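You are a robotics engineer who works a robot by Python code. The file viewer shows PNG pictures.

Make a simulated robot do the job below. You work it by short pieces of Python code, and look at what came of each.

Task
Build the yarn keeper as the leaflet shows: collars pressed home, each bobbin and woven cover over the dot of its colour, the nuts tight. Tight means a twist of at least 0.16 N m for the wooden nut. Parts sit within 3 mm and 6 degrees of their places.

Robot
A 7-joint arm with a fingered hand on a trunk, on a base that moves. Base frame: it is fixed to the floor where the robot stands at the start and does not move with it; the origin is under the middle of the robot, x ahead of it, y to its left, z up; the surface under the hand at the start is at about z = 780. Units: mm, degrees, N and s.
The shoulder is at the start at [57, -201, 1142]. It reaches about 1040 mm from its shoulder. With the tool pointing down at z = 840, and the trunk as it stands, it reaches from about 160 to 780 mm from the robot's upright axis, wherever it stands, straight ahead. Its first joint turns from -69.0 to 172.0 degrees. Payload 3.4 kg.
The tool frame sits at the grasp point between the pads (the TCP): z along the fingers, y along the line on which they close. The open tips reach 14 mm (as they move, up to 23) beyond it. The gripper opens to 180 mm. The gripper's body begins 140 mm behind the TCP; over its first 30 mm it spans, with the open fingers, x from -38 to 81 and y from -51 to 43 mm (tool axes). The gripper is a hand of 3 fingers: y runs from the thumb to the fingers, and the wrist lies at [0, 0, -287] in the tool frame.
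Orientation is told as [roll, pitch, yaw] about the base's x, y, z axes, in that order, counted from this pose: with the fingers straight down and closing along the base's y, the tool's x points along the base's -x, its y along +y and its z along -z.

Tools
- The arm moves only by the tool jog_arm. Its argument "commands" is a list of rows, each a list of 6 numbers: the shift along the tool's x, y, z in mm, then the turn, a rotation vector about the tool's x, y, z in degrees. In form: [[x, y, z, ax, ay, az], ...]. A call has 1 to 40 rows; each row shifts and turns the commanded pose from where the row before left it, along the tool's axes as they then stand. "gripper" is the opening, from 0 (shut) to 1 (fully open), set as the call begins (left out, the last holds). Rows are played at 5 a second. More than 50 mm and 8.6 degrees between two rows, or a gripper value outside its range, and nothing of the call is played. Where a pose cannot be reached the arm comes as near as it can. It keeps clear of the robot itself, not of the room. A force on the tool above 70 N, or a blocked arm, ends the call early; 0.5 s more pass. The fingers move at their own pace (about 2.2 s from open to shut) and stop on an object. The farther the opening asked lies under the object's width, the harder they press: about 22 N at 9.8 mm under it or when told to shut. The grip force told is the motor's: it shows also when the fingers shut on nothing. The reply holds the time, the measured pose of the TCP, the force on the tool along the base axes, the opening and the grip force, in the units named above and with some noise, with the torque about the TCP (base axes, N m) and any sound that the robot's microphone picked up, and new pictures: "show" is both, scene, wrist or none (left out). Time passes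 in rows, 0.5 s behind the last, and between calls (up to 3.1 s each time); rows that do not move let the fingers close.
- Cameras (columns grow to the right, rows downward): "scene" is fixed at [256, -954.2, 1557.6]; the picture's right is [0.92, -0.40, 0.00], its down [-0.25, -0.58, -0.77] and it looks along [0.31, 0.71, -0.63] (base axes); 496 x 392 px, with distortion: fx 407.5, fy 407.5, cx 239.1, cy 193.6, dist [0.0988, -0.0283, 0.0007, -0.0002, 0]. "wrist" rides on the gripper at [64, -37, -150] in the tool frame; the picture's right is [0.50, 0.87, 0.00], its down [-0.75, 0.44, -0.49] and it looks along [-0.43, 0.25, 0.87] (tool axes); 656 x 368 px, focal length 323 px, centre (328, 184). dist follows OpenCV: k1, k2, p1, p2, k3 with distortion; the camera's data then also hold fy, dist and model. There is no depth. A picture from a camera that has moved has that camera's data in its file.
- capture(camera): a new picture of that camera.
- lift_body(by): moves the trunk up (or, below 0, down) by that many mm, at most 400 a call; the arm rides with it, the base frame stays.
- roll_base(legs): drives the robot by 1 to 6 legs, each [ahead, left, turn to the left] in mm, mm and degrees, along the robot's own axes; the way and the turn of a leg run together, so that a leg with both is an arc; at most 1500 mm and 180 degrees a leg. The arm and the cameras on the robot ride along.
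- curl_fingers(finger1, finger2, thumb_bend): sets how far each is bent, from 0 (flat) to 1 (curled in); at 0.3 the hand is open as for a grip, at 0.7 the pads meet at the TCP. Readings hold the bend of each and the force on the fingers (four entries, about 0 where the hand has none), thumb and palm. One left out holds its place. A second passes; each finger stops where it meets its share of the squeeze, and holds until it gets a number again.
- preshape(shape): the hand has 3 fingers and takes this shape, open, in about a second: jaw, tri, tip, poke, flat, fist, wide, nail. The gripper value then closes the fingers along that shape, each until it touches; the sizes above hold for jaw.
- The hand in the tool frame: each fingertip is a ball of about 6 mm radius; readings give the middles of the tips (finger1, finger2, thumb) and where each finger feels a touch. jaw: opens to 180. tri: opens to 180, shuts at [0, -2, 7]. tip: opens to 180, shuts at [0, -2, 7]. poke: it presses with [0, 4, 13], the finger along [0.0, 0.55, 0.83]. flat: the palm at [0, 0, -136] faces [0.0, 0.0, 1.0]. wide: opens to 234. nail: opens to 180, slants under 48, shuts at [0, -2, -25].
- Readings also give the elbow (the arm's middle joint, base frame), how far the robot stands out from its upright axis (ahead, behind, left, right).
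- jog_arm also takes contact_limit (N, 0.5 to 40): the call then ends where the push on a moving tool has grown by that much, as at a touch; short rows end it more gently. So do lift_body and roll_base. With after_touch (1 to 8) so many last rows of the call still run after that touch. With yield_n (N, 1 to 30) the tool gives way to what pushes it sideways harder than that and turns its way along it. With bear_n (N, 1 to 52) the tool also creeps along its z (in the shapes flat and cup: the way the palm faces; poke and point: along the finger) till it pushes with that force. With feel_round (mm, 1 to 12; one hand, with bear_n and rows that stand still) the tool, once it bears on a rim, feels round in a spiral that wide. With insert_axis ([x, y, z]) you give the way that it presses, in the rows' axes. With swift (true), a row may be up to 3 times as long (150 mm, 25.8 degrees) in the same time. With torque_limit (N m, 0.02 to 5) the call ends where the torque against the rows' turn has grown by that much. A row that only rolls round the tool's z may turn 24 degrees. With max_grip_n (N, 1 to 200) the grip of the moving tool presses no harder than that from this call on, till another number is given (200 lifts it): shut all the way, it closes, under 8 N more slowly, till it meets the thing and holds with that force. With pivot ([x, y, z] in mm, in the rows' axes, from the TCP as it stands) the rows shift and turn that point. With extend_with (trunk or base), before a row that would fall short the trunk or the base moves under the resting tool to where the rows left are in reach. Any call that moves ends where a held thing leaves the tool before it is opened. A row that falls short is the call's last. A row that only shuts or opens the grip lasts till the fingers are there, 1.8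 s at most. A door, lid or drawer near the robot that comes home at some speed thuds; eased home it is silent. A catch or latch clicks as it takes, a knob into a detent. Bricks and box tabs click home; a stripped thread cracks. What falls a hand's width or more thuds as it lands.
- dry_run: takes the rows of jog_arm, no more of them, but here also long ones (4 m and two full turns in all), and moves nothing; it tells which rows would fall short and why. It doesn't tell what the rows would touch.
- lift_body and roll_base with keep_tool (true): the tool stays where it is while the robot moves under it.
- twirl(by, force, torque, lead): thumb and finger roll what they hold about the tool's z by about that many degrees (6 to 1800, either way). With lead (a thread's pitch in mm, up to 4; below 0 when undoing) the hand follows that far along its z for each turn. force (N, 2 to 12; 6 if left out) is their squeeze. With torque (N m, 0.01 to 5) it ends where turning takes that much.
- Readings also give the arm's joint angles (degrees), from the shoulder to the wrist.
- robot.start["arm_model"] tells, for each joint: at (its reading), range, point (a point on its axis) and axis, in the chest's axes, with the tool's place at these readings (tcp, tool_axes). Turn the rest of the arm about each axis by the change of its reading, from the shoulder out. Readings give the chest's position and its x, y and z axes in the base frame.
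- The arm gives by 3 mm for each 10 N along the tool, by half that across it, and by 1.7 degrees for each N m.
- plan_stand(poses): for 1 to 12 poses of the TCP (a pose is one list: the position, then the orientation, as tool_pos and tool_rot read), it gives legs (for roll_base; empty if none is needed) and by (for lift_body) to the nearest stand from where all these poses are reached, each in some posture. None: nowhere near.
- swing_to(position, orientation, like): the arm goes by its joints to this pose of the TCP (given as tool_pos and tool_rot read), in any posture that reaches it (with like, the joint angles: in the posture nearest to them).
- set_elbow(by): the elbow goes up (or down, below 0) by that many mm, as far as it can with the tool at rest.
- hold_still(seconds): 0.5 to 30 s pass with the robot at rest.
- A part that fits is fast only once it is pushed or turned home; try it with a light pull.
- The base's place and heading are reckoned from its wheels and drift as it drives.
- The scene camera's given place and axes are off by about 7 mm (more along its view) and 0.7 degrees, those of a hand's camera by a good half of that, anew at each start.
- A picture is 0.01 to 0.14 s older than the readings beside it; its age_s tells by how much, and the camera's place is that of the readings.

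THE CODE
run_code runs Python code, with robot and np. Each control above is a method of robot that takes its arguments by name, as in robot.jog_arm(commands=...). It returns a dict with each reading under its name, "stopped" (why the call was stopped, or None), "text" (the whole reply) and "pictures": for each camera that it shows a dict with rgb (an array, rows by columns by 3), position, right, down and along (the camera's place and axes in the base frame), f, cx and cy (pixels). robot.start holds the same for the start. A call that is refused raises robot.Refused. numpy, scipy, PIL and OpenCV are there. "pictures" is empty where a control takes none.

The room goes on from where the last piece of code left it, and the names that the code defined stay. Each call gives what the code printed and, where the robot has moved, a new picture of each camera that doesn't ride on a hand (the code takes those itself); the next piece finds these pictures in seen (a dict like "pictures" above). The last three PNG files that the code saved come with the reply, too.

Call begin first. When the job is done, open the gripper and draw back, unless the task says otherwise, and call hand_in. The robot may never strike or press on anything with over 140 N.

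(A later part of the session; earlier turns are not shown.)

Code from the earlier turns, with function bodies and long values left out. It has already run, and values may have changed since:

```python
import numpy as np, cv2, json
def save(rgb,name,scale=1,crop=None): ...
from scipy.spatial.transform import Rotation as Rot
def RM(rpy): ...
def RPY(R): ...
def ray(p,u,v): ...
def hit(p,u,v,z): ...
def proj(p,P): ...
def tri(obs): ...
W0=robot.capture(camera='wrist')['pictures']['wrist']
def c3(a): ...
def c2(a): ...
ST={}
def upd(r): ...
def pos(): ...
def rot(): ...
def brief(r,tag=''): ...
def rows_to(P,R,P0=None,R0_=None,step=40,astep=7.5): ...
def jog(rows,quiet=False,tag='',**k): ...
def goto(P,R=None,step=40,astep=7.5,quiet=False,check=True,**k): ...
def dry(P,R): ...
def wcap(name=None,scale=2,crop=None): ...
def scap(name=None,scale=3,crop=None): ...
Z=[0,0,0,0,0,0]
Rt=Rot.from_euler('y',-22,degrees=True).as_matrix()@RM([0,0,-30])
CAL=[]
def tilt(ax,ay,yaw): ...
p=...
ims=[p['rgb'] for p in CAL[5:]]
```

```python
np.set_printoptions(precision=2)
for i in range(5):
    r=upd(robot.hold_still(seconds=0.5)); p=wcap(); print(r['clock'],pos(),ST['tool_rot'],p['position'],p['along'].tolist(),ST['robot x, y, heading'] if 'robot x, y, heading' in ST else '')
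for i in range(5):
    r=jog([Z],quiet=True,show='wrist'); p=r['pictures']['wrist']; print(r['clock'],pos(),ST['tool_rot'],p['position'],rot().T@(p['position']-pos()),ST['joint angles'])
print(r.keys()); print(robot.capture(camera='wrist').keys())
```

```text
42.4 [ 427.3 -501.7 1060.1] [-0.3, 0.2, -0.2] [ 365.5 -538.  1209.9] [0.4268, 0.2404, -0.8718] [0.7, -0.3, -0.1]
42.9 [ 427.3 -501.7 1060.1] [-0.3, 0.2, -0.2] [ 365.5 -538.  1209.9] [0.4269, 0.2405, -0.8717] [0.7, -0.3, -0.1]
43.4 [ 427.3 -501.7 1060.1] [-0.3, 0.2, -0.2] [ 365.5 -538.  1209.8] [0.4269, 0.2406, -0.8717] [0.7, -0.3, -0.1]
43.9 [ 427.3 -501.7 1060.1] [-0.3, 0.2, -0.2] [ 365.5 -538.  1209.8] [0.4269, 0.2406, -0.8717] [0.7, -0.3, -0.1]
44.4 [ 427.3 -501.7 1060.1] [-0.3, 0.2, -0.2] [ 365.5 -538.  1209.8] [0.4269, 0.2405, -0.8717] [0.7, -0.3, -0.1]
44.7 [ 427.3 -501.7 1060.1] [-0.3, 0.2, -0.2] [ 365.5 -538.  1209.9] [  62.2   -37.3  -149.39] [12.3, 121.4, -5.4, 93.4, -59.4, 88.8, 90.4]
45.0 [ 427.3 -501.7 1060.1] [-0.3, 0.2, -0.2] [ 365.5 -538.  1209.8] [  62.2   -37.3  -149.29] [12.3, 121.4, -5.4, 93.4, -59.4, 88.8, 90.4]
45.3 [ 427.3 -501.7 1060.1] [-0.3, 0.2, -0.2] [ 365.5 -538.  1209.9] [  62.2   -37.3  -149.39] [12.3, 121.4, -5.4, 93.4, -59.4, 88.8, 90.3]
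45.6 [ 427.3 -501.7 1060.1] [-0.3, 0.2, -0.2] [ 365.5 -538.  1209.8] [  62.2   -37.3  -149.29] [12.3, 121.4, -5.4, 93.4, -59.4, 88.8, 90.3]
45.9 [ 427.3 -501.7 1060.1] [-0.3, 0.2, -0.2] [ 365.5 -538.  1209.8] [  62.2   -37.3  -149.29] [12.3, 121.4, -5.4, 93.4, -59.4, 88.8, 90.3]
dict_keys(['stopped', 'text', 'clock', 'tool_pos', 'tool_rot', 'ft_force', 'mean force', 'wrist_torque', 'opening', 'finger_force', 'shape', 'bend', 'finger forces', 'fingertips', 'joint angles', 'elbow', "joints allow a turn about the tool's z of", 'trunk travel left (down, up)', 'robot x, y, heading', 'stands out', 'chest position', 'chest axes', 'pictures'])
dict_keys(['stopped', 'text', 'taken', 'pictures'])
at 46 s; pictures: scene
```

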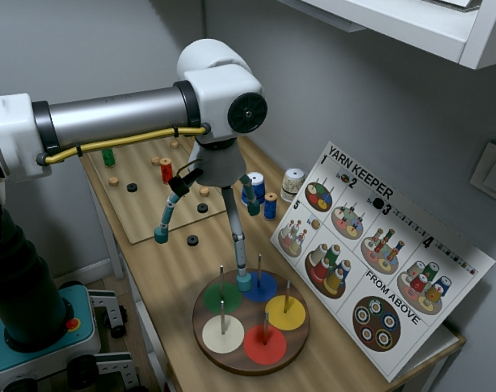

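```python
from scipy.optimize import least_squares
from scipy.ndimage import map_coordinates, gaussian_filter
def camR(p): 
    C=np.stack([p['right'],p['down'],p['along']],1); return Rot.from_matrix(C).as_matrix()
def mk(p,C,o,f=None):
    q=dict(p); q['right'],q['down'],q['along']=C[:,0],C[:,1],C[:,2]; q['position']=o
    if f: q['f']=f
    return q
def corr(p,x):
    C=camR(p); return mk(p,C@Rot.from_rotvec(x[3:6],degrees=True).as_matrix(),np.array(p['position'])+C@x[:3])
def dotmask(rgb,c):
    h=cv2.cvtColor(rgb,cv2.COLOR_RGB2HSV).astype(int);H,S,V=h[...,0],h[...,1],h[...,2]
    return {'g':(H>50)&(H<80)&(S>90),'b':(H>100)&(H<125)&(S>120),'r':((H<5)|(H>172))&(S>160)&(V>90),'y':(H>19)&(H<30)&(S>170),'w':(H>15)&(H<35)&(S<80)&(V>100)}[c]
def circ(c,z,r,n=60):
    t=np.linspace(0,2*np.pi,n,endpoint=False); return np.stack([c[0]+r*np.cos(t),c[1]+r*np.sin(t),np.full(n,z)],1)
D0={'g':(445,-434),'b':(530,-439),'r':(481,-568),'y':(553,-521),'w':(413,-513)}
# init via blobs
cen={c:[] for c in D0}
for p in CAL:
    for c in D0:
        m=cv2.morphologyEx(dotmask(p['rgb'],c).astype(np.uint8),cv2.MORPH_CLOSE,np.ones((7,7),np.uint8))
        n,lab,st,ce=cv2.connectedComponentsWithStats(m)
        u=proj(p,[*D0[c],812])[0]
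        k=[i for i in range(1,n) if st[i,4]>1200 and np.linalg.norm(ce[i]-u)<35 and st[i,1]>1]
        if k: cen[c].append((p,*ce[k[0]]))
for c in D0:
    X,res=tri(cen[c]); print(c,X,len(res),np.abs(res).mean())
```

```text
g [ 453.   -428.8   775.19] 13 1.0000000000000002
b [ 548.01 -434.72  775.72] 11 0.9318181818181818
r [ 491.33 -579.79  768.67] 9 1.8555555555555554
y [ 571.14 -525.2   774.15] 9 1.5
w [ 417.57 -518.4   780.27] 11 1.8772727272727274
at 46 s; pictures: none, as the robot has not moved
```

```python
def edge_pts(p,P3,Cc,w=5,thr=8,sigma=0.7):
    # P3 curve points; Cc centre; search along the radial image normal
    im=gaussian_filter(p['rgb'].astype(float),(sigma,sigma,0))
    uv=proj(p,P3); t=np.roll(uv,-1,0)-np.roll(uv,1,0); n=np.stack([t[:,1],-t[:,0]],1); n/=np.linalg.norm(n,axis=1)[:,None]
    s=np.arange(-w,w+.01,.25); out=[]
    for i,(a,b) in enumerate(zip(uv,n)):
        q=a+s[:,None]*b
        if q[:,0].min()<1 or q[:,1].min()<1 or q[:,0].max()>im.shape[1]-2 or q[:,1].max()>im.shape[0]-2: continue
        v=np.stack([map_coordinates(im[...,k],[q[:,1],q[:,0]],order=1) for k in range(3)],1)
        g=np.linalg.norm(v[4:]-v[:-4],axis=1); j=g.argmax()
        if g[j]<thr or j<2 or j>len(g)-3: continue
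        lo,hi=max(0,j-3),min(len(g),j+4); ww=np.clip(g[lo:hi]-0.6*g[j],0,None)
        out.append(a+b*(s[2:-2][lo:hi]@ww/ww.sum()))
    return np.array(out).reshape(-1,2)
def hitv(p,uv,z):
    x=(uv[:,0]-p['cx'])/p['f'];y=(uv[:,1]-p['cy'])/p['f']
    d=np.array(p['along'])+x[:,None]*p['right']+y[:,None]*p['down'];o=np.array(p['position'])
    return o+d*((z-o[2])/d[:,2])[:,None]
cols='gbryw'
x=np.array([0,0,0,0,0,0,776,44]+[453,-428.8,548,-434.7,491,-579,571,-525,417.5,-518.4])
def viaTool(p):
    Cn=Rot.from_rotvec([-26.73,-15.41,58.62],degrees=True).as_matrix()
    return mk(p,p['tR']@Cn,p['tp']+p['tR']@np.array([64,-37,-149.]))
def fit(views,x,ws=(8,4,2,2)):
    for w in ws:
        E=[[edge_pts(corr(p,x),circ(x[8+2*i:10+2*i],x[6],x[7]),None,w=w) for i in range(5)] for p in views]
        def f(x):
            o=[]
            for p,e in zip(views,E):
                q=corr(p,x)
                for i in range(5):
                    if len(e[i]): o.append(np.linalg.norm(hitv(q,e[i],x[6])[:,:2]-x[8+2*i:10+2*i],axis=1)-x[7])
            return np.concatenate(o)
        s=least_squares(f,x,loss='soft_l1',f_scale=0.5); x=s.x
        print(w,x,np.median(np.abs(s.fun)))
    return x,E
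xa,E=fit(CAL,x)
xb,_=fit([viaTool(p) for p in CAL],xa)
```

```text
8 [  -2.77    4.85    8.24    0.21    0.35   -0.07  804.52   42.59  455.82 -434.45  541.79 -439.57  491.11 -569.06  563.56 -522.58  424.45 -514.54] 0.46105828332178334
4 [  -2.9     4.45    8.35    0.14    0.37   -0.06  804.8    42.52  455.86 -434.51  541.7  -439.62  491.11 -568.9   563.44 -522.56  424.51 -514.53] 0.4323064541437631
2 [  -3.03    4.66    8.17    0.18    0.39   -0.05  804.57   42.52  455.75 -434.35  541.71 -439.51  491.12 -569.07  563.52 -522.61  424.45 -514.53] 0.36488851236415343
2 [  -3.18    4.66    7.98    0.19    0.42   -0.04  804.29   42.56  455.7  -434.24  541.78 -439.42  491.14 -569.19  563.61 -522.65  424.39 -514.55] 0.36659427562888425
8 [  -1.07    2.38    7.01   -0.34    0.15   -0.42  807.6    42.5   455.55 -434.38  541.24 -438.94  491.26 -567.98  563.33 -521.58  424.57 -514.19] 0.5122025442005018
4 [  -1.19    1.5     5.59   -0.45    0.18   -0.43  805.84   42.77  455.24 -433.88  541.67 -438.4   491.32 -568.71  564.01 -521.8   424.11 -514.4 ] 0.4364320033859457
2 [  -0.46    2.64    5.69   -0.26    0.06   -0.38  806.01   42.7   455.22 -433.72  541.66 -438.4   491.2  -568.82  563.89 -521.89  424.12 -514.25] 0.33042776380348116
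2 [  -0.09    3.35    5.62   -0.15   -0.     -0.36  805.89   42.71  455.23 -433.61  541.71 -438.35  491.18 -568.86  563.93 -521.92  424.09 -514.18] 0.30097518899657416
at 46 s; pictures: none, as the robot has not moved
```

```python
nV=len(CAL)
def und(uv,p,f,k1,dc=(0,0)):
    x=(uv[:,0]-p['cx']-dc[0])/f;y=(uv[:,1]-p['cy']-dc[1])/f; s=1-k1*(x*x+y*y)
    return np.stack([x*s,y*s,np.ones_like(x)],1)
def freefit(views,x0,lens=True,sp=1.0,sr=0.15,E=None):
    nV=len(views)
    y=np.concatenate([x0,[322.9,0,0,0],np.zeros(6*nV)])
    def view(y,j):
        q=corr(views[j],y[:6]); d=y[22+6*j:28+6*j]; C=Rot.from_rotvec(d[3:],degrees=True).as_matrix()@camR(q)
        tp=views[j]['tp']; o=tp+Rot.from_rotvec(d[3:],degrees=True).as_matrix()@(q['position']-tp)+d[:3]
        return mk(q,C,o,y[18])
    for w in ((4,2.5,2) if E is None else (0,)):
        if w: E=[[edge_pts(view(y,j),circ(y[8+2*i:10+2*i],y[6],y[7]),None,w=w) for i in range(5)] for j in range(nV)]
        def f(y):
            o=[]
            for j in range(nV):
                q=view(y,j);C=camR(q)
                for i in range(5):
                    if len(E[j][i]):
                        d=und(E[j][i],q,y[18],y[19],y[20:22])@C.T; P=q['position']+d*((y[6]-q['position'][2])/d[:,2])[:,None]
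                        r=np.linalg.norm(P[:,:2]-y[8+2*i:10+2*i],axis=1)-y[7]
                        o.append(np.sign(r)*np.sqrt(2*np.log1p((r/0.3)**2/2))*0.5)
            d=y[22:].reshape(-1,6); o+= [d[:,:3].ravel()/sp,d[:,3:].ravel()/sr]
            o.append(np.array([(y[18]-322.9)/(10 if lens else .001),y[19]/(.1 if lens else 1e-5),y[20]/(3 if lens else .001),y[21]/(3 if lens else .001)]))
            o.append(y[:6]/[4,4,4,.5,.5,.5])
            return np.concatenate(o)
        s=least_squares(f,y,x_scale='jac'); y=s.x
    print(s.cost,y[:22]); print(y[22:].reshape(-1,6)); return y,E
ya,E=freefit(CAL,xa)
yb,_=freefit([viaTool(p) for p in CAL],xb,E=E)
yc,_=freefit(CAL,xa,lens=False,E=E)
yd,_=freefit([viaTool(p) for p in CAL],xb,lens=False,E=E)
```

```text
127.47223380767817 [  -1.46    2.97    2.97   -0.24    0.09   -0.02  805.88   42.33  455.94 -434.61  541.62 -439.81  490.87 -568.86  563.22 -522.66  424.64 -514.37  327.96
    0.     -0.14    0.41]
[[ 0.35 -0.65 -0.89 -0.05  0.01 -0.05]
 [-0.34  0.07  0.24  0.05 -0.02  0.08]
 [ 0.32  0.5   0.04  0.09 -0.03 -0.13]
 [-0.32  0.53  0.79  0.03  0.    0.07]
 [ 0.52  0.23  0.21  0.   -0.05 -0.05]
 [-0.3  -0.72  1.1  -0.04 -0.01  0.1 ]
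 [ 0.18  0.08 -0.98  0.01 -0.06  0.04]
 [ 0.05 -0.5   0.43  0.02 -0.01 -0.05]
 [ 0.    0.09  0.77  0.02 -0.06 -0.03]
 [-0.01 -0.18  0.34 -0.01  0.02 -0.08]
 [ 0.27  0.24 -0.36  0.01 -0.    0.06]
 [-0.04 -0.11 -0.71  0.01  0.05  0.06]
 [-0.68  0.42 -1.01  0.03  0.09 -0.02]]
128.37534828555522 [  -1.33    3.48    2.8    -0.27    0.07    0.01  808.02   42.13  455.77 -434.33  541.03 -439.55  490.44 -567.96  562.48 -522.02  424.56 -513.69  328.02
    0.     -0.15    0.59]
[[ 0.03  0.09 -1.19 -0.03  0.01  0.02]
 [ 0.16 -0.04  0.41  0.07  0.02 -0.05]
 [-0.27 -0.73 -0.06 -0.04  0.01 -0.  ]
 [ 0.01 -0.61  1.03 -0.03 -0.01  0.02]
 [-0.26  0.61  0.28  0.01 -0.01  0.01]
 [-1.46  0.24 -0.05  0.   -0.   -0.  ]
 [ 1.19 -0.03  0.21 -0.   -0.08  0.03]
 [-0.95 -0.36  0.1   0.05  0.01 -0.03]
 [-0.08  0.29 -0.1  -0.01 -0.02 -0.  ]
 [-0.3   0.37  0.76  0.01  0.01  0.12]
 [ 0.63 -0.28 -0.42 -0.02  0.06 -0.05]
 [-0.09 -0.11 -0.43  0.01  0.04 -0.05]
 [ 1.39  0.56 -0.56  0.04 -0.13 -0.  ]]
134.18449277571713 [  -1.44    3.49    5.14   -0.12    0.11   -0.03  804.31   42.91  455.54 -433.79  542.38 -439.06  490.99 -569.89  564.29 -523.08  423.85 -514.65  322.9
   -0.     -0.     -0.  ]
[[ 0.33 -0.68 -0.88 -0.07  0.02 -0.06]
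 [-0.34 -0.07  0.25  0.05  0.    0.1 ]
 [ 0.29  0.61  0.03  0.12 -0.03 -0.13]
 [-0.25  0.48  0.81  0.05 -0.01  0.06]
 [ 0.43  0.13  0.21 -0.   -0.04 -0.07]
 [-0.3  -0.63  1.08 -0.02 -0.02  0.09]
 [ 0.21  0.07 -1.01  0.02 -0.05  0.03]
 [ 0.07 -0.56  0.42  0.04  0.   -0.05]
 [-0.04  0.06  0.75  0.01 -0.04 -0.02]
 [ 0.01 -0.21  0.12 -0.02  0.03 -0.09]
 [ 0.14  0.5  -0.08  0.06  0.01  0.08]
 [-0.02 -0.37 -0.77 -0.01  0.07  0.06]
 [-0.52  0.66 -0.94  0.05  0.08 -0.  ]]
135.12449620143738 [  -1.29    4.      5.01   -0.12    0.1     0.01  806.38   42.72  455.37 -433.5   541.82 -438.8   490.55 -569.    563.56 -522.45  423.76 -513.97  322.9
   -0.     -0.     -0.  ]
[[ 0.02  0.05 -1.2  -0.05  0.02  0.01]
 [ 0.17 -0.18  0.42  0.06  0.03 -0.03]
 [-0.31 -0.61 -0.07 -0.01  0.01 -0.  ]
 [ 0.09 -0.66  1.05 -0.01 -0.02  0.01]
 [-0.35  0.51  0.28  0.01  0.01 -0.  ]
 [-1.45  0.33 -0.08  0.02 -0.01 -0.01]
 [ 1.21 -0.03  0.17  0.01 -0.07  0.03]
 [-0.93 -0.42  0.09  0.07  0.02 -0.03]
 [-0.13  0.25 -0.11 -0.02 -0.   -0.  ]
 [-0.29  0.34  0.55  0.    0.02  0.11]
 [ 0.5  -0.01 -0.11  0.03  0.08 -0.04]
 [-0.09 -0.37 -0.49 -0.01  0.06 -0.05]
 [ 1.55  0.81 -0.5   0.06 -0.13  0.01]]
at 46 s; pictures: none, as the robot has not moved
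```

```python
def cal(p):
    a=corr(p,ya[:6]); b=corr(viaTool(p),yb[:6])
    C=Rot.from_matrix([camR(a),camR(b)]).mean().as_matrix()
    q=mk(p,C,0.6*a['position']+0.4*b['position'],328.0); q['cx']=327.86;q['cy']=184.45; return q
PIN={c:(ya[8+2*i:10+2*i]*.6+yb[8+2*i:10+2*i]*.4) for i,c in enumerate(cols)}
ZB=806.7
def tile(p,P,half=24,scale=6,marks=()):
    u=proj(p,P)[0]; x0,y0=int(round(u[0]))-half,int(round(u[1]))-half
    im=cv2.copyMakeBorder(p['rgb'],400,400,400,400,cv2.BORDER_CONSTANT)[y0+400:y0+400+2*half,x0+400:x0+400+2*half]
    if im.shape[:2]!=(2*half,2*half): return np.zeros((2*half*scale,2*half*scale,3),np.uint8)
    im=cv2.resize(im,None,fx=scale,fy=scale,interpolation=cv2.INTER_CUBIC)
    for M,col in marks:
        for v in proj(p,M): cv2.circle(im,(int(round((v[0]-x0+.5)*scale-.5)),int(round((v[1]-y0+.5)*scale-.5))),1,col,-1)
    return im
def grid(ts,n):
    ts=list(ts)
    while len(ts)%n: ts.append(np.zeros_like(ts[0]))
    return np.vstack([np.hstack(ts[i:i+n]) for i in range(0,len(ts),n)])
ts=[]
for j in (3,5,6,7,8):
    q=cal(CAL[j])
    for c in cols: ts.append(tile(q,[*PIN[c],900],marks=[(circ(PIN[c],906,3,12),(255,0,255)),(circ(PIN[c],886,3,12),(0,255,255))]))
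save(grid(ts,5),'m.png'); print(PIN)
```

```text
{'g': array([ 455.87, -434.5 ]), 'b': array([ 541.38, -439.71]), 'r': array([ 490.7, -568.5]), 'y': array([ 562.92, -522.4 ]), 'w': array([ 424.61, -514.1 ])}
at 46 s; pictures: m.png
```

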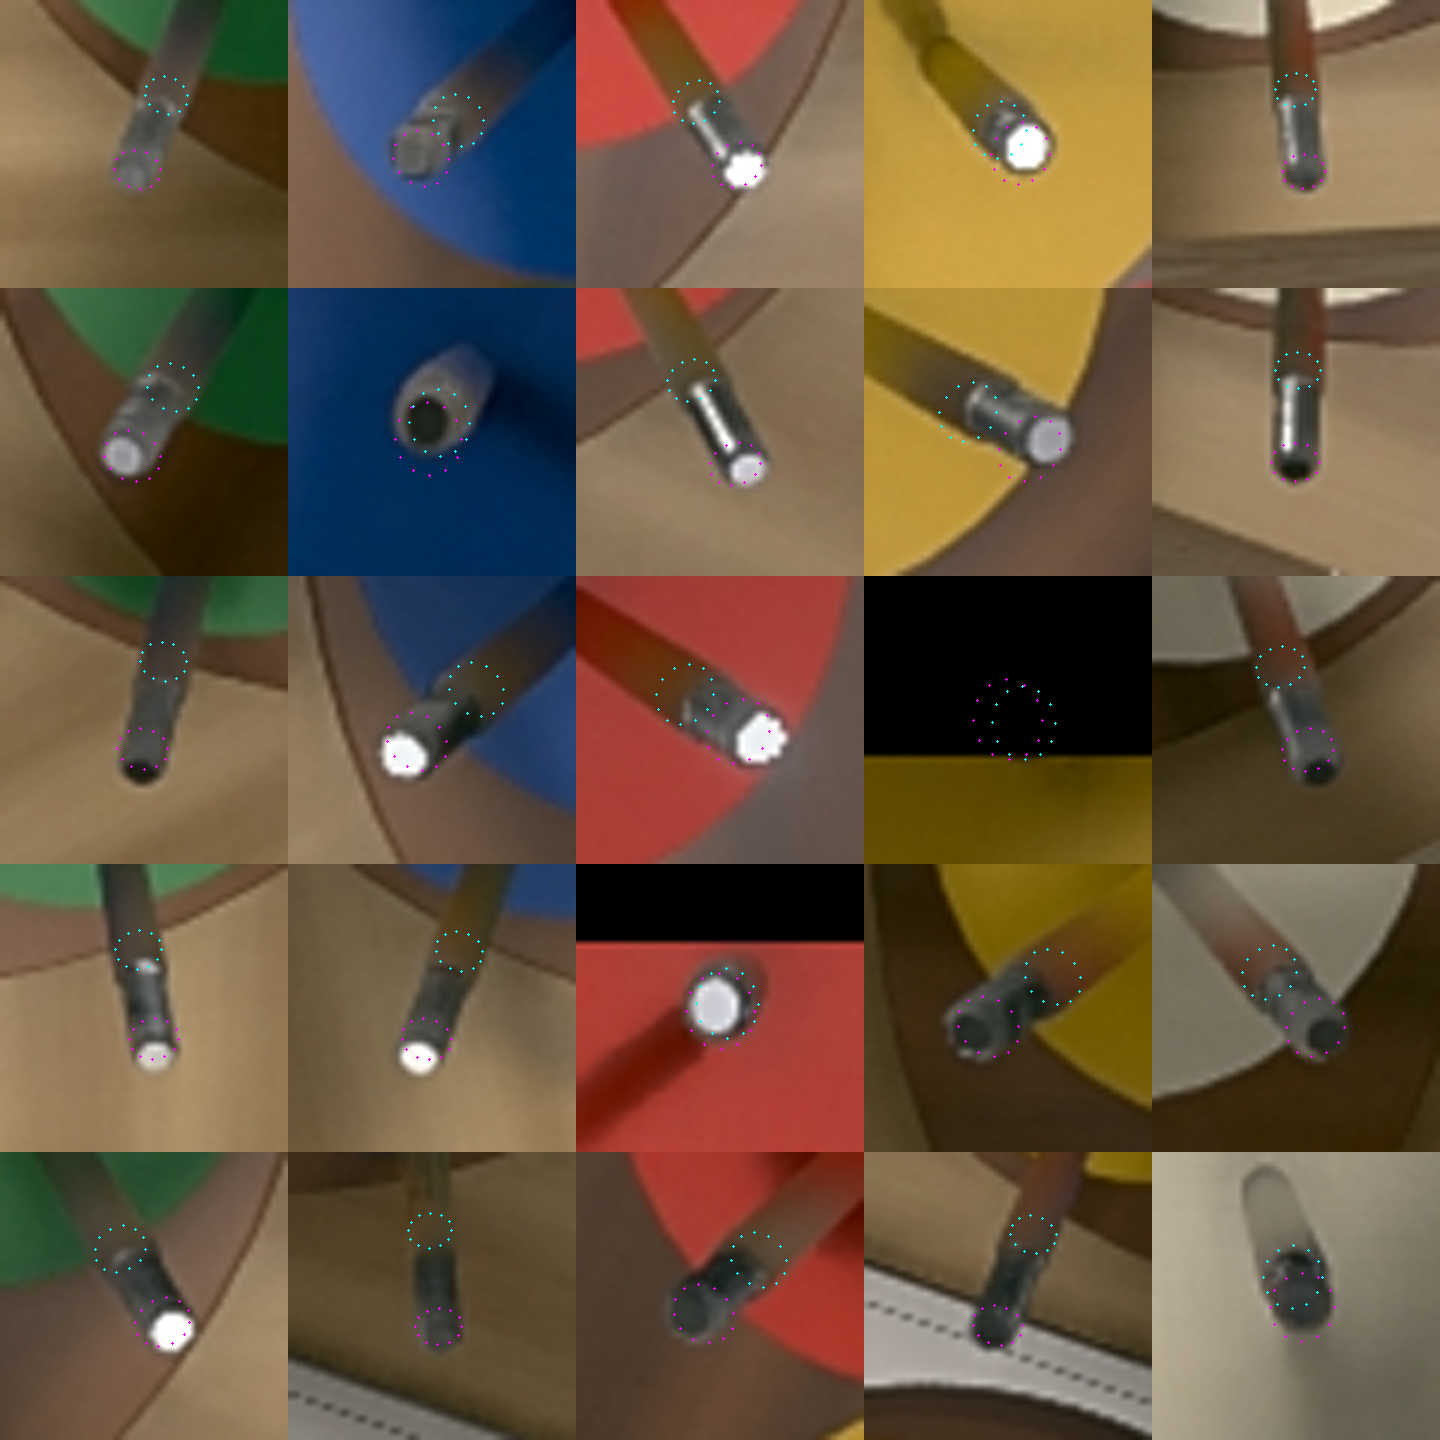

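```python
def untile(p,P,xy,half=24,scale=6):
    u=proj(p,P)[0]; T=2*half*scale
    return int(round(u[0]))-half+((xy[0]%T)+.5)/scale-.5,int(round(u[1]))-half+((xy[1]%T)+.5)/scale-.5
M={3:[(136,173),(417,152),(745,169),(1027,146),(1305,175)],5:[(123,456),(427,421),(747,469),(1049,439),(1295,467)],6:[(142,768),(404,754),(761,738),None,(1319,771)],7:[(155,1056),(418,1057),(714,1005),(971,1033),(1325,1036)],8:[(172,1331),(439,1331),(691,1313),(991,1331),(1304,1304)]}
TOP={}
for i,c in enumerate(cols):
    X,res=tri([(cal(CAL[j]),*untile(cal(CAL[j]),[*PIN[c],900],M[j][i])) for j in M if M[j][i]]); TOP[c]=X; print(c,X,X[:2]-PIN[c],res)
SUR=[]
for yaw,P in [(-30,[440,-240,1000]),(-30,[560,-190,1000]),(-30,[540,40,1000]),(-30,[400,-30,1000]),(-30,[360,150,1000]),(-30,[520,220,1000])]:
    t=dry(P,[0,0,yaw]); print(t.split('\n')[0])
    if not t.startswith('every'): print(t); break
    goto(P,[0,0,yaw]); upd(robot.hold_still(seconds=0.6)); SUR.append(wcap()); print(ST['joint angles'],ST['elbow'])
save(grid([p['rgb'] for p in SUR],2),'m.png',1.2)
```

```text
g [ 455.79 -434.05  908.09] [-0.09  0.45] [array([-0.9,  0.9]), array([0., 1.]), array([-0.8, -1.3]), array([ 0.1, -0.7]), array([-0.2,  0.1])]
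b [ 541.97 -438.96  907.2 ] [0.59 0.75] [array([-1. ,  0.6]), array([-0.6,  1.3]), array([-0.1, -1.8]), array([ 0.4, -1.2]), array([0.4, 1.1])]
r [ 490.71 -569.32  907.73] [ 0.01 -0.82] [array([0.3, 0.2]), array([-0.4,  0.8]), array([-1.7, -1.3]), array([ 0.8, -0.6]), array([-0.1,  0.3])]
y [ 564.02 -522.67  907.17] [ 1.1  -0.26] [array([-0.4, -0.4]), array([-1. ,  0.6]), array([ 0.2, -1.1]), array([-0.2,  0.8])]
w [ 424.09 -514.12  907.61] [-0.52 -0.02] [array([-0.2,  1. ]), array([-0.4,  1. ]), array([-1.1, -1.8]), array([-0.1, -0.7]), array([0.2, 0.1])]
every row is in reach
 t 47.9 pos [443.1, -237.2, 1000.9] rot [0.0, 0.0, -30.1] F [-0.7, -0.9, 0.6] T [0.0, -0.05, 0.01] open 180.3 gf 0.0 | stop: None
[-10.6, 139.5, 17.1, 115.0, -48.3, 65.8, 151.5] [179.3, -444.0, 1416.5]
every row is in reach
 t 50.0 pos [559.2, -189.2, 1002.4] rot [0.0, -0.1, -30.0] F [-0.1, 0.8, 0.4] T [0.01, 0.0, -0.01] open 180.3 gf 0.0 | stop: None
[-34.1, 143.7, 38.9, 93.2, -52.5, 74.4, 154.1] [289.5, -412.7, 1368.0]
would fall short: row 2, 3 (row 2: joint 2, 7 at its end (1 is at the shoulder); short by 46.0 mm and 0.0 degrees; another posture of the arm reaches the last pose; with extend_with the robot looks for a place from which the rows are in reach)
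would fall short: row 2, 3 (row 2: joint 2, 7 at its end (1 is at the shoulder); short by 46.0 mm and 0.0 degrees; another posture of the arm reaches the last pose; with extend_with the robot looks for a place from which the rows are in reach)
fingertips at the last pose, as now bent (base frame): [[492.0, 123.0, 991.0], [638.0, 39.0, 991.0], [493.0, -44.0, 991.0]]
at 51 s; pictures: scene, m.png
```

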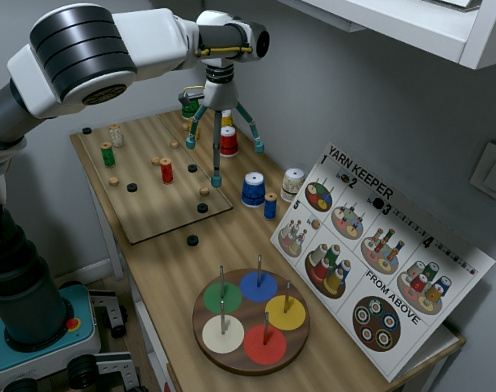

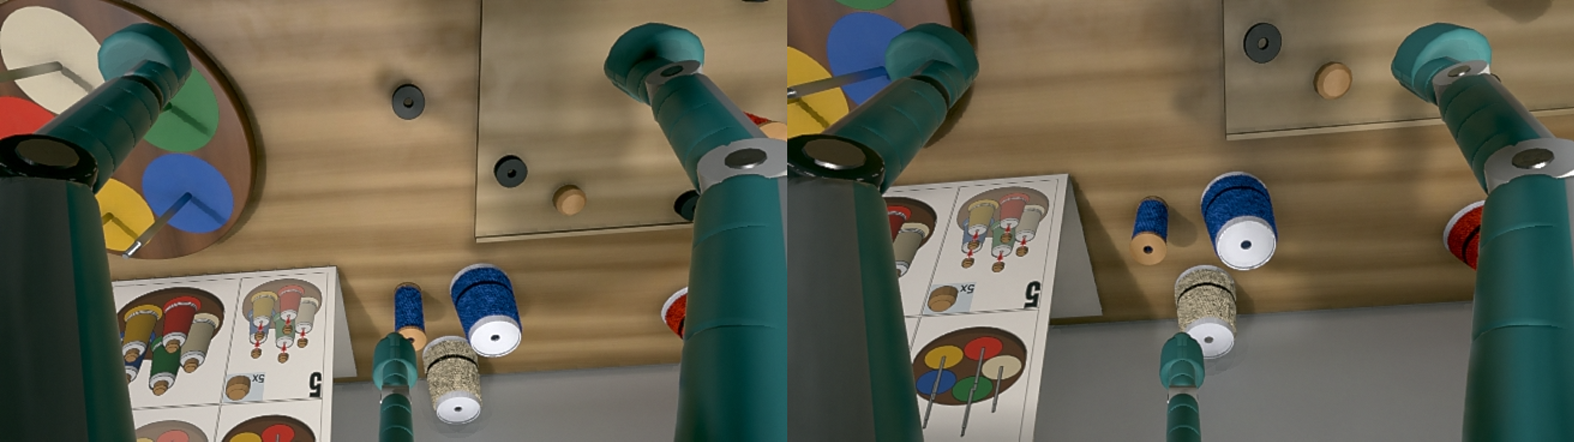

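```python
for P,yaw in [([480,-100,1000],60),([420,-20,1000],60),([400,100,1000],60),([550,100,1000],60),([350,250,1000],60),([550,250,1000],60)]:
    print(P,dry(P,[0,0,yaw]).split('\n')[0])
goto([480,-130,1020],[0,0,45]); upd(robot.hold_still(seconds=0.6)); SUR.append(wcap('a',2)); print(ST['joint angles'],ST['elbow'])
scap('s',3,(40,60,330,280))
```

```text
[480, -100, 1000] every row is in reach
[420, -20, 1000] would fall short: row 5 (row 5: joint 1, 2 at its end (1 is at the shoulder); short by 16.0 mm and 6.0 degrees; another posture of the arm reaches the last pose; with extend_with the robot looks for a place from which the rows are in reach)
[400, 100, 1000] would fall short: row 3, 4, 5 (row 3: joint 2 at its end (1 is at the shoulder); short by 33.0 mm and 9.0 degrees; another posture of the arm reaches the last pose; with extend_with the robot looks for a place from which the rows are in reach)
[550, 100, 1000] would fall short: row 3, 4, 5 (row 3: joint 1, 2 at its end (1 is at the shoulder); short by 59.0 mm and 18.0 degrees; another posture of the arm reaches the last pose; with extend_with the robot looks for a place from which the rows are in reach)
[350, 250, 1000] would fall short: row 2, 3, 4, 5 (row 2: joint 1, 2 at its end (1 is at the shoulder); short by 38.0 mm and 7.0 degrees; another posture of the arm reaches the last pose; with extend_with the robot looks for a place from which the rows are in reach)
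[550, 250, 1000] would fall short: row 2, 3, 4, 5 (row 2: joint 2 at its end (1 is at the shoulder); short by 65.0 mm and 13.0 degrees; another posture of the arm reaches the last pose; with extend_with the robot looks for a place from which the rows are in reach)
 t 53.3 pos [480.9, -129.7, 1018.4] rot [-0.1, -0.1, 44.8] F [-0.4, 0.2, -0.4] T [0.01, 0.0, 0.0] open 180.3 gf 0.0 | stop: None
[-38.8, 139.5, 57.2, 105.0, -59.4, 81.6, 97.7] [292.2, -430.6, 1345.4]
at 54 s; pictures: scene, a.png, s.png
```

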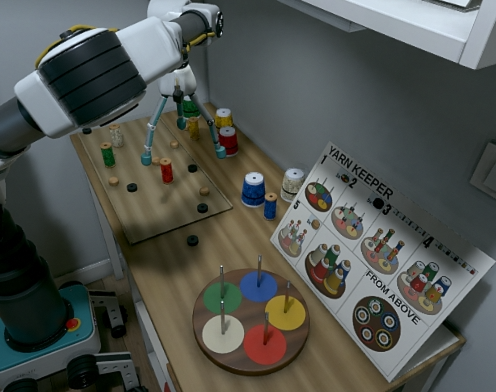

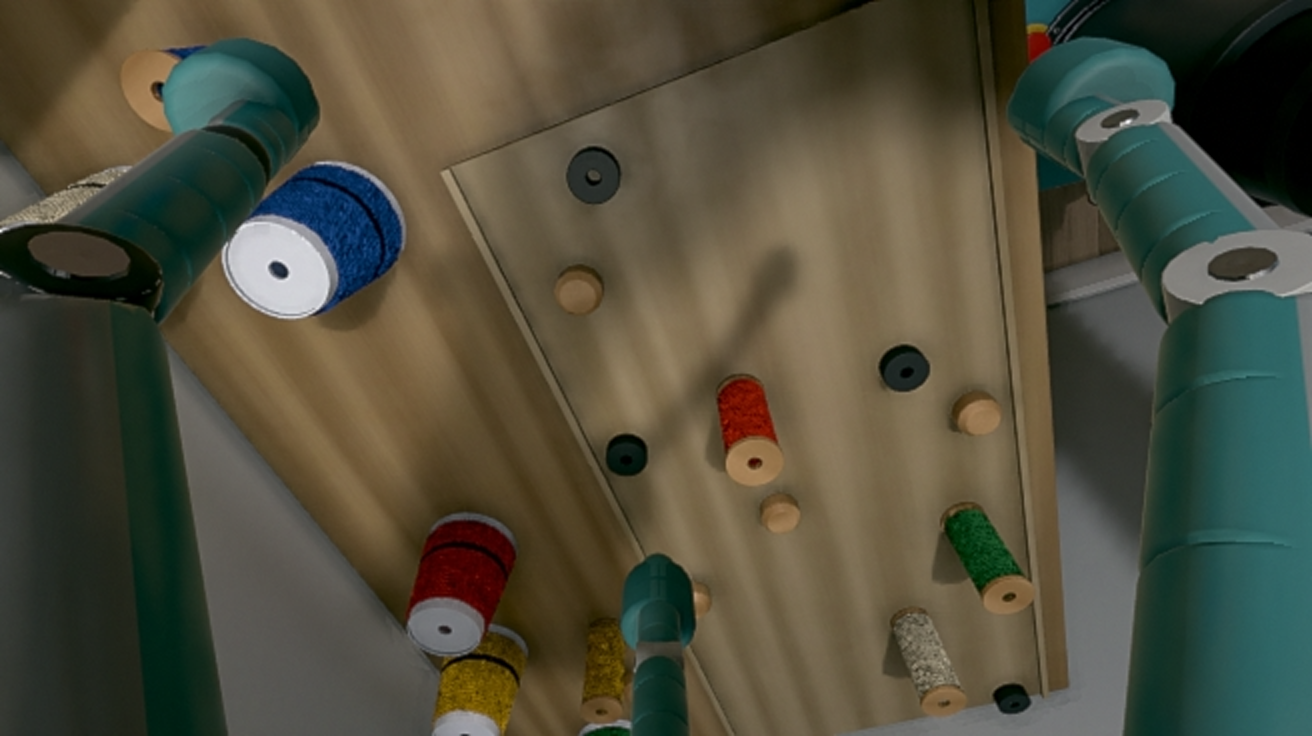

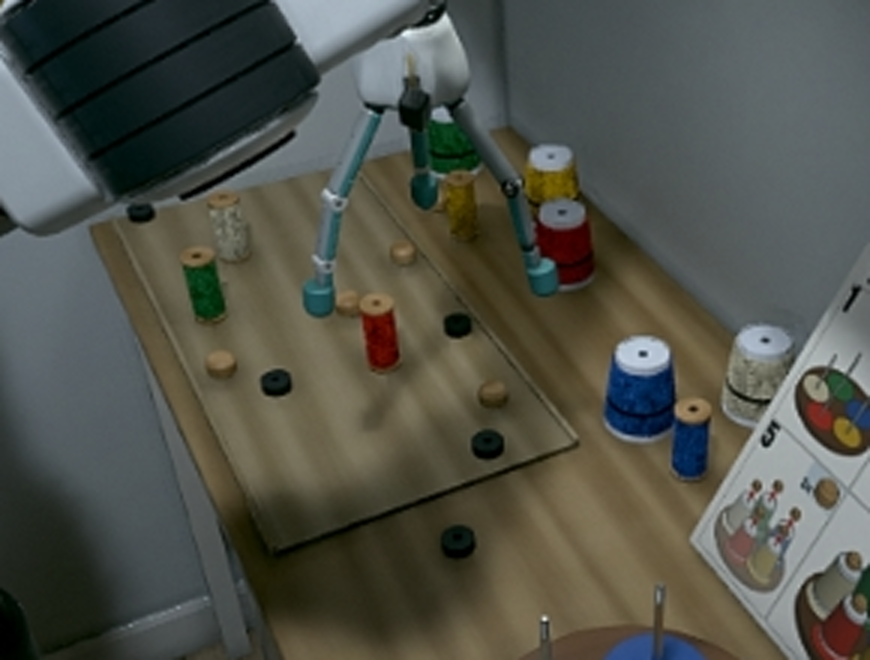

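```python
A=cal(SUR[2]);B0=cal(SUR[0]);B1=cal(SUR[1]); W0['tp']=np.array(robot.start['tool_pos']);W0['tR']=RM(robot.start['tool_rot']); Wc=cal(W0)
m=lambda x,y:((x%787.2+.5)/1.2-.5,(y+.5)/1.2-.5)
h=lambda x,y:(c2(x),c2(y))
obs={'c1':[(B0,*m(408,103)),(Wc,*h(749,263)),(cal(CAL[6]),802-656,229),(cal(CAL[8]),1194-656,569-368)],
'c2':[(B0,*m(510,173)),(B1,*m(1262,43)),(A,*h(594,176)),(Wc,*h(814,405))],
'n1':[(B0,*m(570,203)),(B1,*m(1333,81)),(A,*h(578,292)),(Wc,*h(856,470))],
'bb':[(B1,*m(1148,249)),(A,*h(158,91)),(Wc,*h(589,556))],
'bc':[(B0,*m(495,338)),(B1,*m(1245,244)),(A,*h(279,270))],
'wc':[(B0,*m(457,409)),(B1,*m(1208,340)),(Wc,*h(591,670))],
'rb':[(A,*h(754,462)),(Wc,*h(1080,507))],'rc':[(A,*h(445,630)),(Wc,*h(937,724))],
'c3':[(A,*h(626,457)),(Wc,*h(972,537))],'c4':[(A,*h(906,372)),(Wc,*h(1151,344))],
'tray':[(B0,*m(476,241)),(B1,*m(1227,138)),(A,*h(443,171)),(Wc,*h(725,461))],
'leaf':[(B0,*m(334,266)),(B1,*m(1067,174)),(Wc,*h(526,411))]}
for k,o in obs.items(): print(k,*tri(o))
for k,(a,z) in {'n2':((977,415),805),'n3':((780,517),805),'n4':((698,600),805),'gb':((1009,597),860),'wb':((943,703),860),'c5':((1013,701),800),'yb':((602,712),858),'yc':((468,738),875),'corner':((1068,686),785),'edge':((1028,100),785),'wall':((165,340),785),'wall2':((400,625),785)}.items(): print(k,hit(A,*h(*a),z))
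```

```text
c1 [ 457.61 -226.11  788.32] [array([-0.9, -0.4]), array([-0.5, -0.4]), array([-1.7, -2.1]), array([ 3.3, -0.4])]
c2 [ 521.51 -125.4   798.36] [array([ 1. , -0.4]), array([ 0.8, -0.6]), array([-2.2, -1.7]), array([ 0.6, -0.2])]
n1 [550.76 -63.98 803.85] [array([ 0.5, -0.8]), array([0.6, 0.1]), array([-2. , -1.5]), array([1.1, 0.1])]
bb [ 686.27 -220.99  853.65] [array([ 0.8, -0.3]), array([-0.7, -0.9]), array([-0.1,  0.1])]
bc [ 675.04 -135.16  861.9 ] [array([ 0.6, -0.2]), array([ 1.3, -0.6]), array([-2.1, -1.6])]
wc [ 793.29 -164.31  859.61] [array([0.3, 0.2]), array([ 0.1, -0.7]), array([-0.4,  0.3])]
rb [471.04  42.33 864.11] [array([-0.7, -0.5]), array([0.8, 0. ])]
rc [715.56 143.37 851.21] [array([-1.6, -0.3]), array([ 1.2, -0.3])]
c3 [557.91  63.03 803.11] [array([-1.3, -0.7]), array([ 1.3, -0.1])]
c4 [364.13  47.4  799.39] [array([-1. , -0.7]), array([1.3, 0. ])]
tray [ 604.96 -147.8   786.89] [array([ 0.4, -1.2]), array([ 0.7, -0.3]), array([-1.9, -1.4]), array([0.3, 0.5])]
leaf [ 641.19 -305.16  785.65] [array([0.6, 0.4]), array([ 0.2, -1.1]), array([-0.8,  0.2])]
n2 [321.69  90.69 805.  ]
n3 [462.94 145.12 805.  ]
n4 [540.94 214.71 805.  ]
gb [326.31 203.79 860.  ]
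wb [375.17 311.02 860.  ]
c5 [296.31 424.39 800.  ]
yb [630.36 256.73 858.  ]
yc [728.82 236.03 875.  ]
corner [240.16 439.82 785.  ]
edge [281.73 -97.5  785.  ]
wall [825.04 -92.8  785.  ]
wall2 [801.   200.58 785.  ]
at 54 s; pictures: none, as the robot has not moved
```

```python
goto([457.6,-226,950],[0,0,30],gripper=0.45)
V=[]
for z in (900,850):
    goto([457.6,-226,z],[0,0,30]); upd(robot.hold_still(seconds=0.6)); V.append(wcap())
goto([457.6,-226,850],[0,0,90]); upd(robot.hold_still(seconds=0.6)); V.append(wcap())
goto([457.6,-226,850],[0,0,150]); upd(robot.hold_still(seconds=0.6)); V.append(wcap('a'))
print(ST['joint angles'],ST['elbow'],ST['fingertips'])
save(grid([tile(cal(p),[457.6,-226,786],40,6,[(circ([457.6,-226],790,14,24),(255,0,255))]) for p in V],2),'m.png')
```

```text
t 55.2 pos [458.1, -226.9, 951.4] rot [0.2, -0.1, 30.0] F [-0.2, -0.5, -0.2] T [0.01, 0.0, -0.01] open 92.1 gf 0.1 | stop: None
 t 56.4 pos [456.1, -226.0, 900.8] rot [-0.2, 0.2, 30.1] F [0.6, -0.9, -0.9] T [-0.04, -0.01, -0.01] open 80.4 gf 0.1 | stop: None
 t 57.8 pos [456.7, -225.5, 848.7] rot [0.1, 0.0, 29.7] F [0.5, -1.0, -0.8] T [0.0, 0.01, 0.0] open 80.4 gf 0.0 | stop: None
 t 60.6 pos [458.3, -226.2, 848.8] rot [0.0, -0.2, 90.3] F [-0.5, 0.8, 0.6] T [0.02, -0.02, -0.01] open 80.4 gf 0.0 | stop: None
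 t 63.3 pos [458.1, -226.6, 849.8] rot [0.0, 0.2, 149.9] F [-0.4, -0.1, -0.2] T [0.01, 0.04, 0.01] open 80.4 gf 0.2 | stop: None
[-50.7, 124.8, 48.5, 114.7, -79.3, 70.4, -8.9] [268.9, -503.3, 1252.5] [[40.3, 22.8, 7.1], [-40.6, 23.6, 7.4], [-0.1, -46.9, 7.0]]
at 64 s; pictures: scene, a.png, m.png
```

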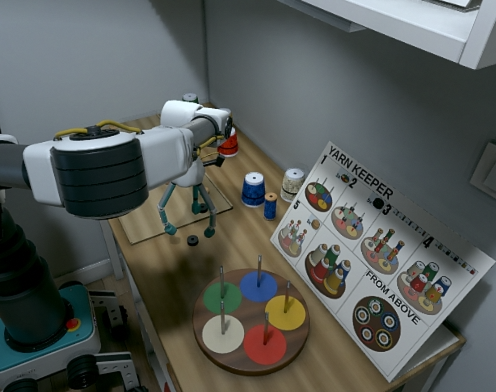

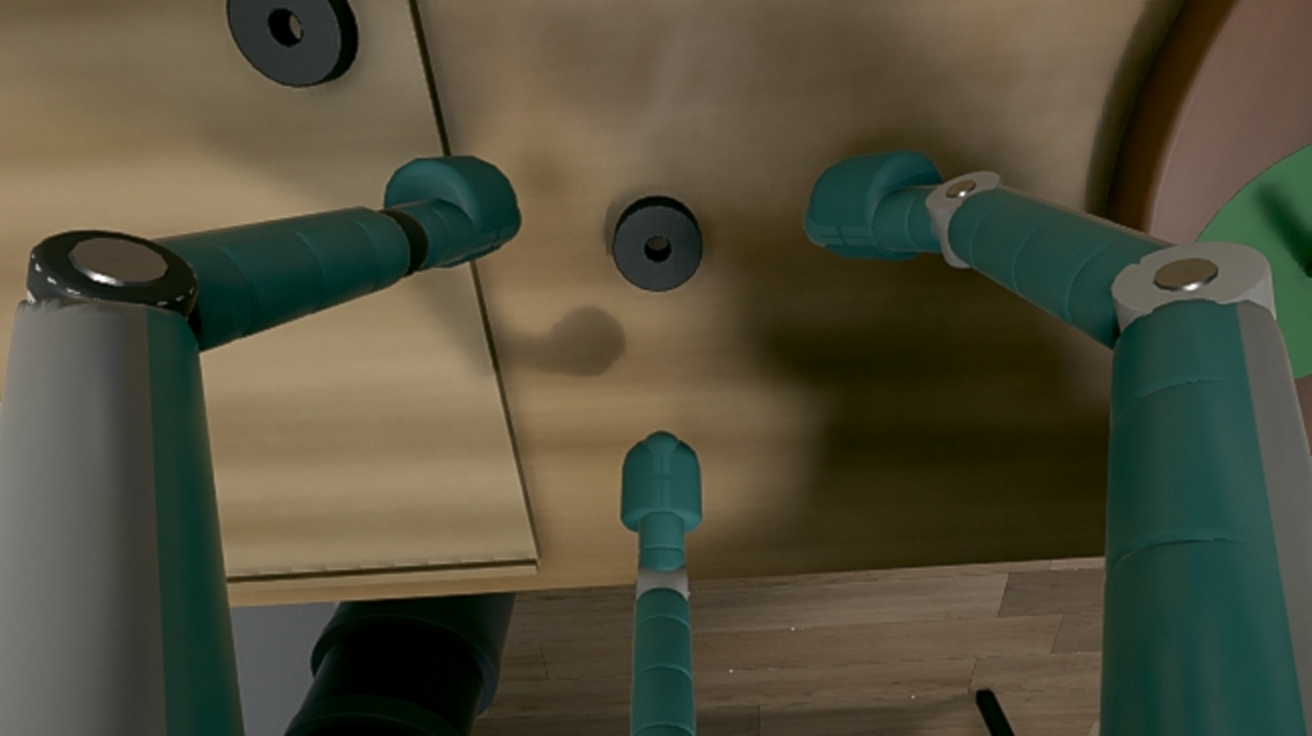

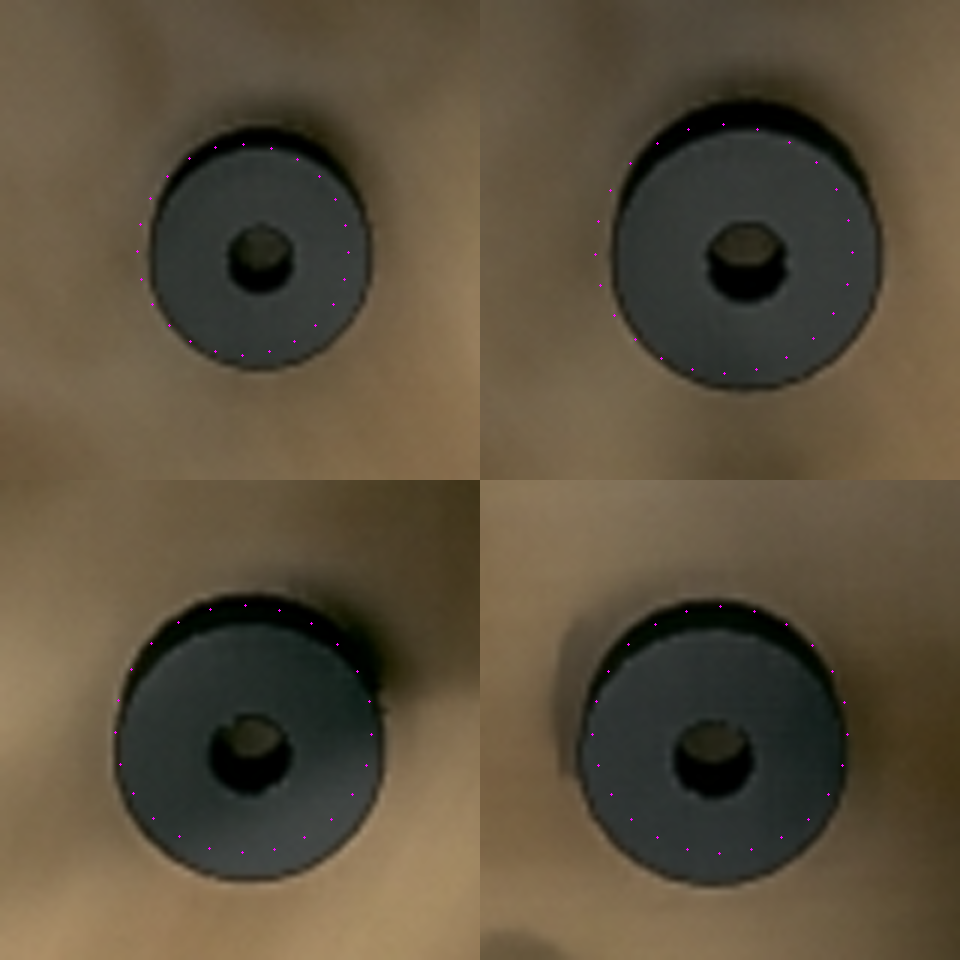

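```python
X,res=tri([(cal(p),*untile(cal(p),[457.6,-226,786],xy,40,6)) for p,xy in zip(V,[(260,259),(747,262),(249,755),(714,759)])]); print(X,res)
def arc(p,c,z,r,a0=-180,a1=180,n=40):
    # angle 0 = the side away from the camera
    d=np.array(c[:2])-p['position'][:2]; b=np.arctan2(d[1],d[0]); t=b+np.radians(np.linspace(a0,a1,n))
    return np.stack([c[0]+r*np.cos(t),c[1]+r*np.sin(t),np.full(n,z)],1)
def edge_open(p,P3,w=3,thr=5,sigma=0.6,chan=None,sign=0):
    im=gaussian_filter(p['rgb'].astype(float),(sigma,sigma,0))
    uv=proj(p,P3); t=np.gradient(uv,axis=0); n=np.stack([t[:,1],-t[:,0]],1); n/=np.linalg.norm(n,axis=1)[:,None]
    if np.mean(np.sum(n*(uv-uv.mean(0)),1))<0: n=-n
    s=np.arange(-w-.5,w+.51,.25); out=[]
    for a,b in zip(uv,n):
        q=a+s[:,None]*b
        if q[:,0].min()<1 or q[:,1].min()<1 or q[:,0].max()>im.shape[1]-2 or q[:,1].max()>im.shape[0]-2: continue
        v=np.stack([map_coordinates(im[...,k],[q[:,1],q[:,0]],order=1) for k in range(3)],1)
        dv=v[4:]-v[:-4]
        g=np.linalg.norm(dv,axis=1) if not sign else sign*dv@(np.array(chan) if chan is not None else np.ones(3)/1.73)
        j=g.argmax()
        if g[j]<thr or j<1 or j>len(g)-2: continue
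        lo,hi=max(0,j-3),min(len(g),j+4); ww=np.clip(g[lo:hi]-0.6*g[j],0,None)
        out.append(a+b*(s[2:-2][lo:hi]@ww/ww.sum()))
    return np.array(out).reshape(-1,2)
def fitcirc(p,c,z,r,a0=-180,a1=180,fixr=False,ws=(4,2,1.5),**k):
    x=np.array([c[0],c[1],r],float)
    for w in ws:
        e=edge_open(p,arc(p,x,z,x[2],a0,a1),w=w,**k)
        if len(e)<6: return x,-1,len(e)
        H=hitv(p,e,z)[:,:2]
        s=least_squares(lambda y:np.append(np.linalg.norm(H-y[:2],axis=1)-y[2],(y[2]-r)*(30 if fixr else 0)),x,loss='soft_l1',f_scale=0.2); x=s.x
    return x,np.round(np.median(np.abs(s.fun)),2),len(e)
for p in V:
    q=cal(p); print(fitcirc(q,X,X[2],14.7,-100,100),fitcirc(q,X,X[2],4.3,ws=(1.5,1.5),sign=1),fitcirc(q,X,X[2]-12,14.7,100,260,ws=(2,1.5)))
```

```text
[ 455.77 -224.91  792.76] [array([-0.2, -0.2]), array([-0.6, -0.1]), array([0.6, 0.5]), array([-0.7, -0.2])]
(array([ 455.85, -224.3 ,   14.83]), np.float64(0.07), 40) (array([ 455.63, -224.67,    4.51]), np.float64(0.08), 40) (array([ 455.85, -224.11,   14.97]), np.float64(0.06), 40)
(array([ 455.63, -224.4 ,   14.77]), np.float64(0.04), 40) (array([ 455.47, -224.7 ,    4.49]), np.float64(0.06), 40) (array([ 455.65, -224.29,   14.72]), np.float64(0.06), 40)
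(array([ 456.15, -224.84,   14.77]), np.float64(0.05), 40) (array([ 456.29, -225.15,    4.54]), np.float64(0.05), 40) (array([ 455.66, -224.47,   15.04]), np.float64(0.06), 34)
(array([ 455.54, -225.12,   14.87]), np.float64(0.09), 40) (array([ 455.73, -225.24,    4.46]), np.float64(0.08), 40) (array([ 455.11, -225.14,   14.78]), np.float64(0.03), 40)
at 64 s; pictures: none, as the robot has not moved
```

```python
def toolest(p=None):
    # TCP from both the tool reading and the camera's place
    p=wcap() if p is None else p
    Cn=Rot.from_rotvec([-26.73,-15.41,58.62],degrees=True).as_matrix()
    R=camR(p)@Cn.T; return p['position']-R@np.array([64,-37,-149.]),R
goto([455.8,-224.8,830],[0,0,32.5],gripper=0.28)
goto([455.8,-224.8,808],[0,0,32.5]); print(toolest()[0])
r=jog([[0,0,2,0,0,0]]*9,contact_limit=3); print(r['text']); print(toolest()[0])
wcap('a')
```

```text
t 67.6 pos [455.5, -224.8, 831.0] rot [-0.1, 0.2, 32.2] F [-0.4, 0.5, -0.9] T [0.0, 0.01, -0.02] open 49.0 gf 0.0 | stop: None
 t 68.3 pos [454.4, -225.1, 806.4] rot [0.0, 0.3, 32.9] F [0.4, 0.7, -0.1] T [0.0, -0.02, 0.02] open 49.4 gf 0.1 | stop: None
[ 454.81 -225.33  807.47]
 t 70.5 pos [454.8, -225.6, 794.7] rot [0.0, 0.2, 32.9] F [-0.2, 0.1, 0.7] T [-0.02, 0.0, 0.04] open 49.4 gf 0.0 | stop: stopped in row 9: the force on the tool changed by as much as was asked; the commanded pose now lies on the row's line, as far along as the tool got
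clock: 70.5
tool_pos: [454.8, -225.6, 794.7]
tool_rot: [0.0, 0.2, 32.9]
ft_force: [-0.2, 0.1, 0.7]
wrist_torque: [-0.02, 0.0, 0.04]
opening: 49.4
finger_force: 0.0
shape: tip
bend: [0.59, 0.59, 0.59]
finger forces: [0.1, 0.3, 0.0, 0.0, 0.5, 0.0]
fingertips: [[26.4, 16.5, 6.8], [-27.3, 15.7, 7.1], [0.4, -30.8, 9.0]]
touch: [-, -, [-2.6, -32.6, 15.5]]
joint angles: [-49.0, 129.7, 37.9, 114.9, -80.0, 59.8, 109.4]
elbow: [292.5, -483.6, 1261.9]
joints allow a turn about the tool's z of: [70.0, -280.0]
trunk travel left (down, up): [-245.0, 297.0]
robot x, y, heading: [0.7, -0.3, -0.1]
stands out: [566.0, 256.0, 239.0, 577.0]
chest position: [42.1, -5.4, 1139.1]
chest axes: [[0.9912, 0.0006, -0.1325], [0.0, 1.0, 0.0046], [0.1325, -0.0045, 0.9912]]
stopped in row 9: the force on the tool changed by as much as was asked; the commanded pose now lies on the row's line, as far along as the tool got
[ 454.06 -225.97  796.63]
at 70 s; pictures: scene, a.png
```

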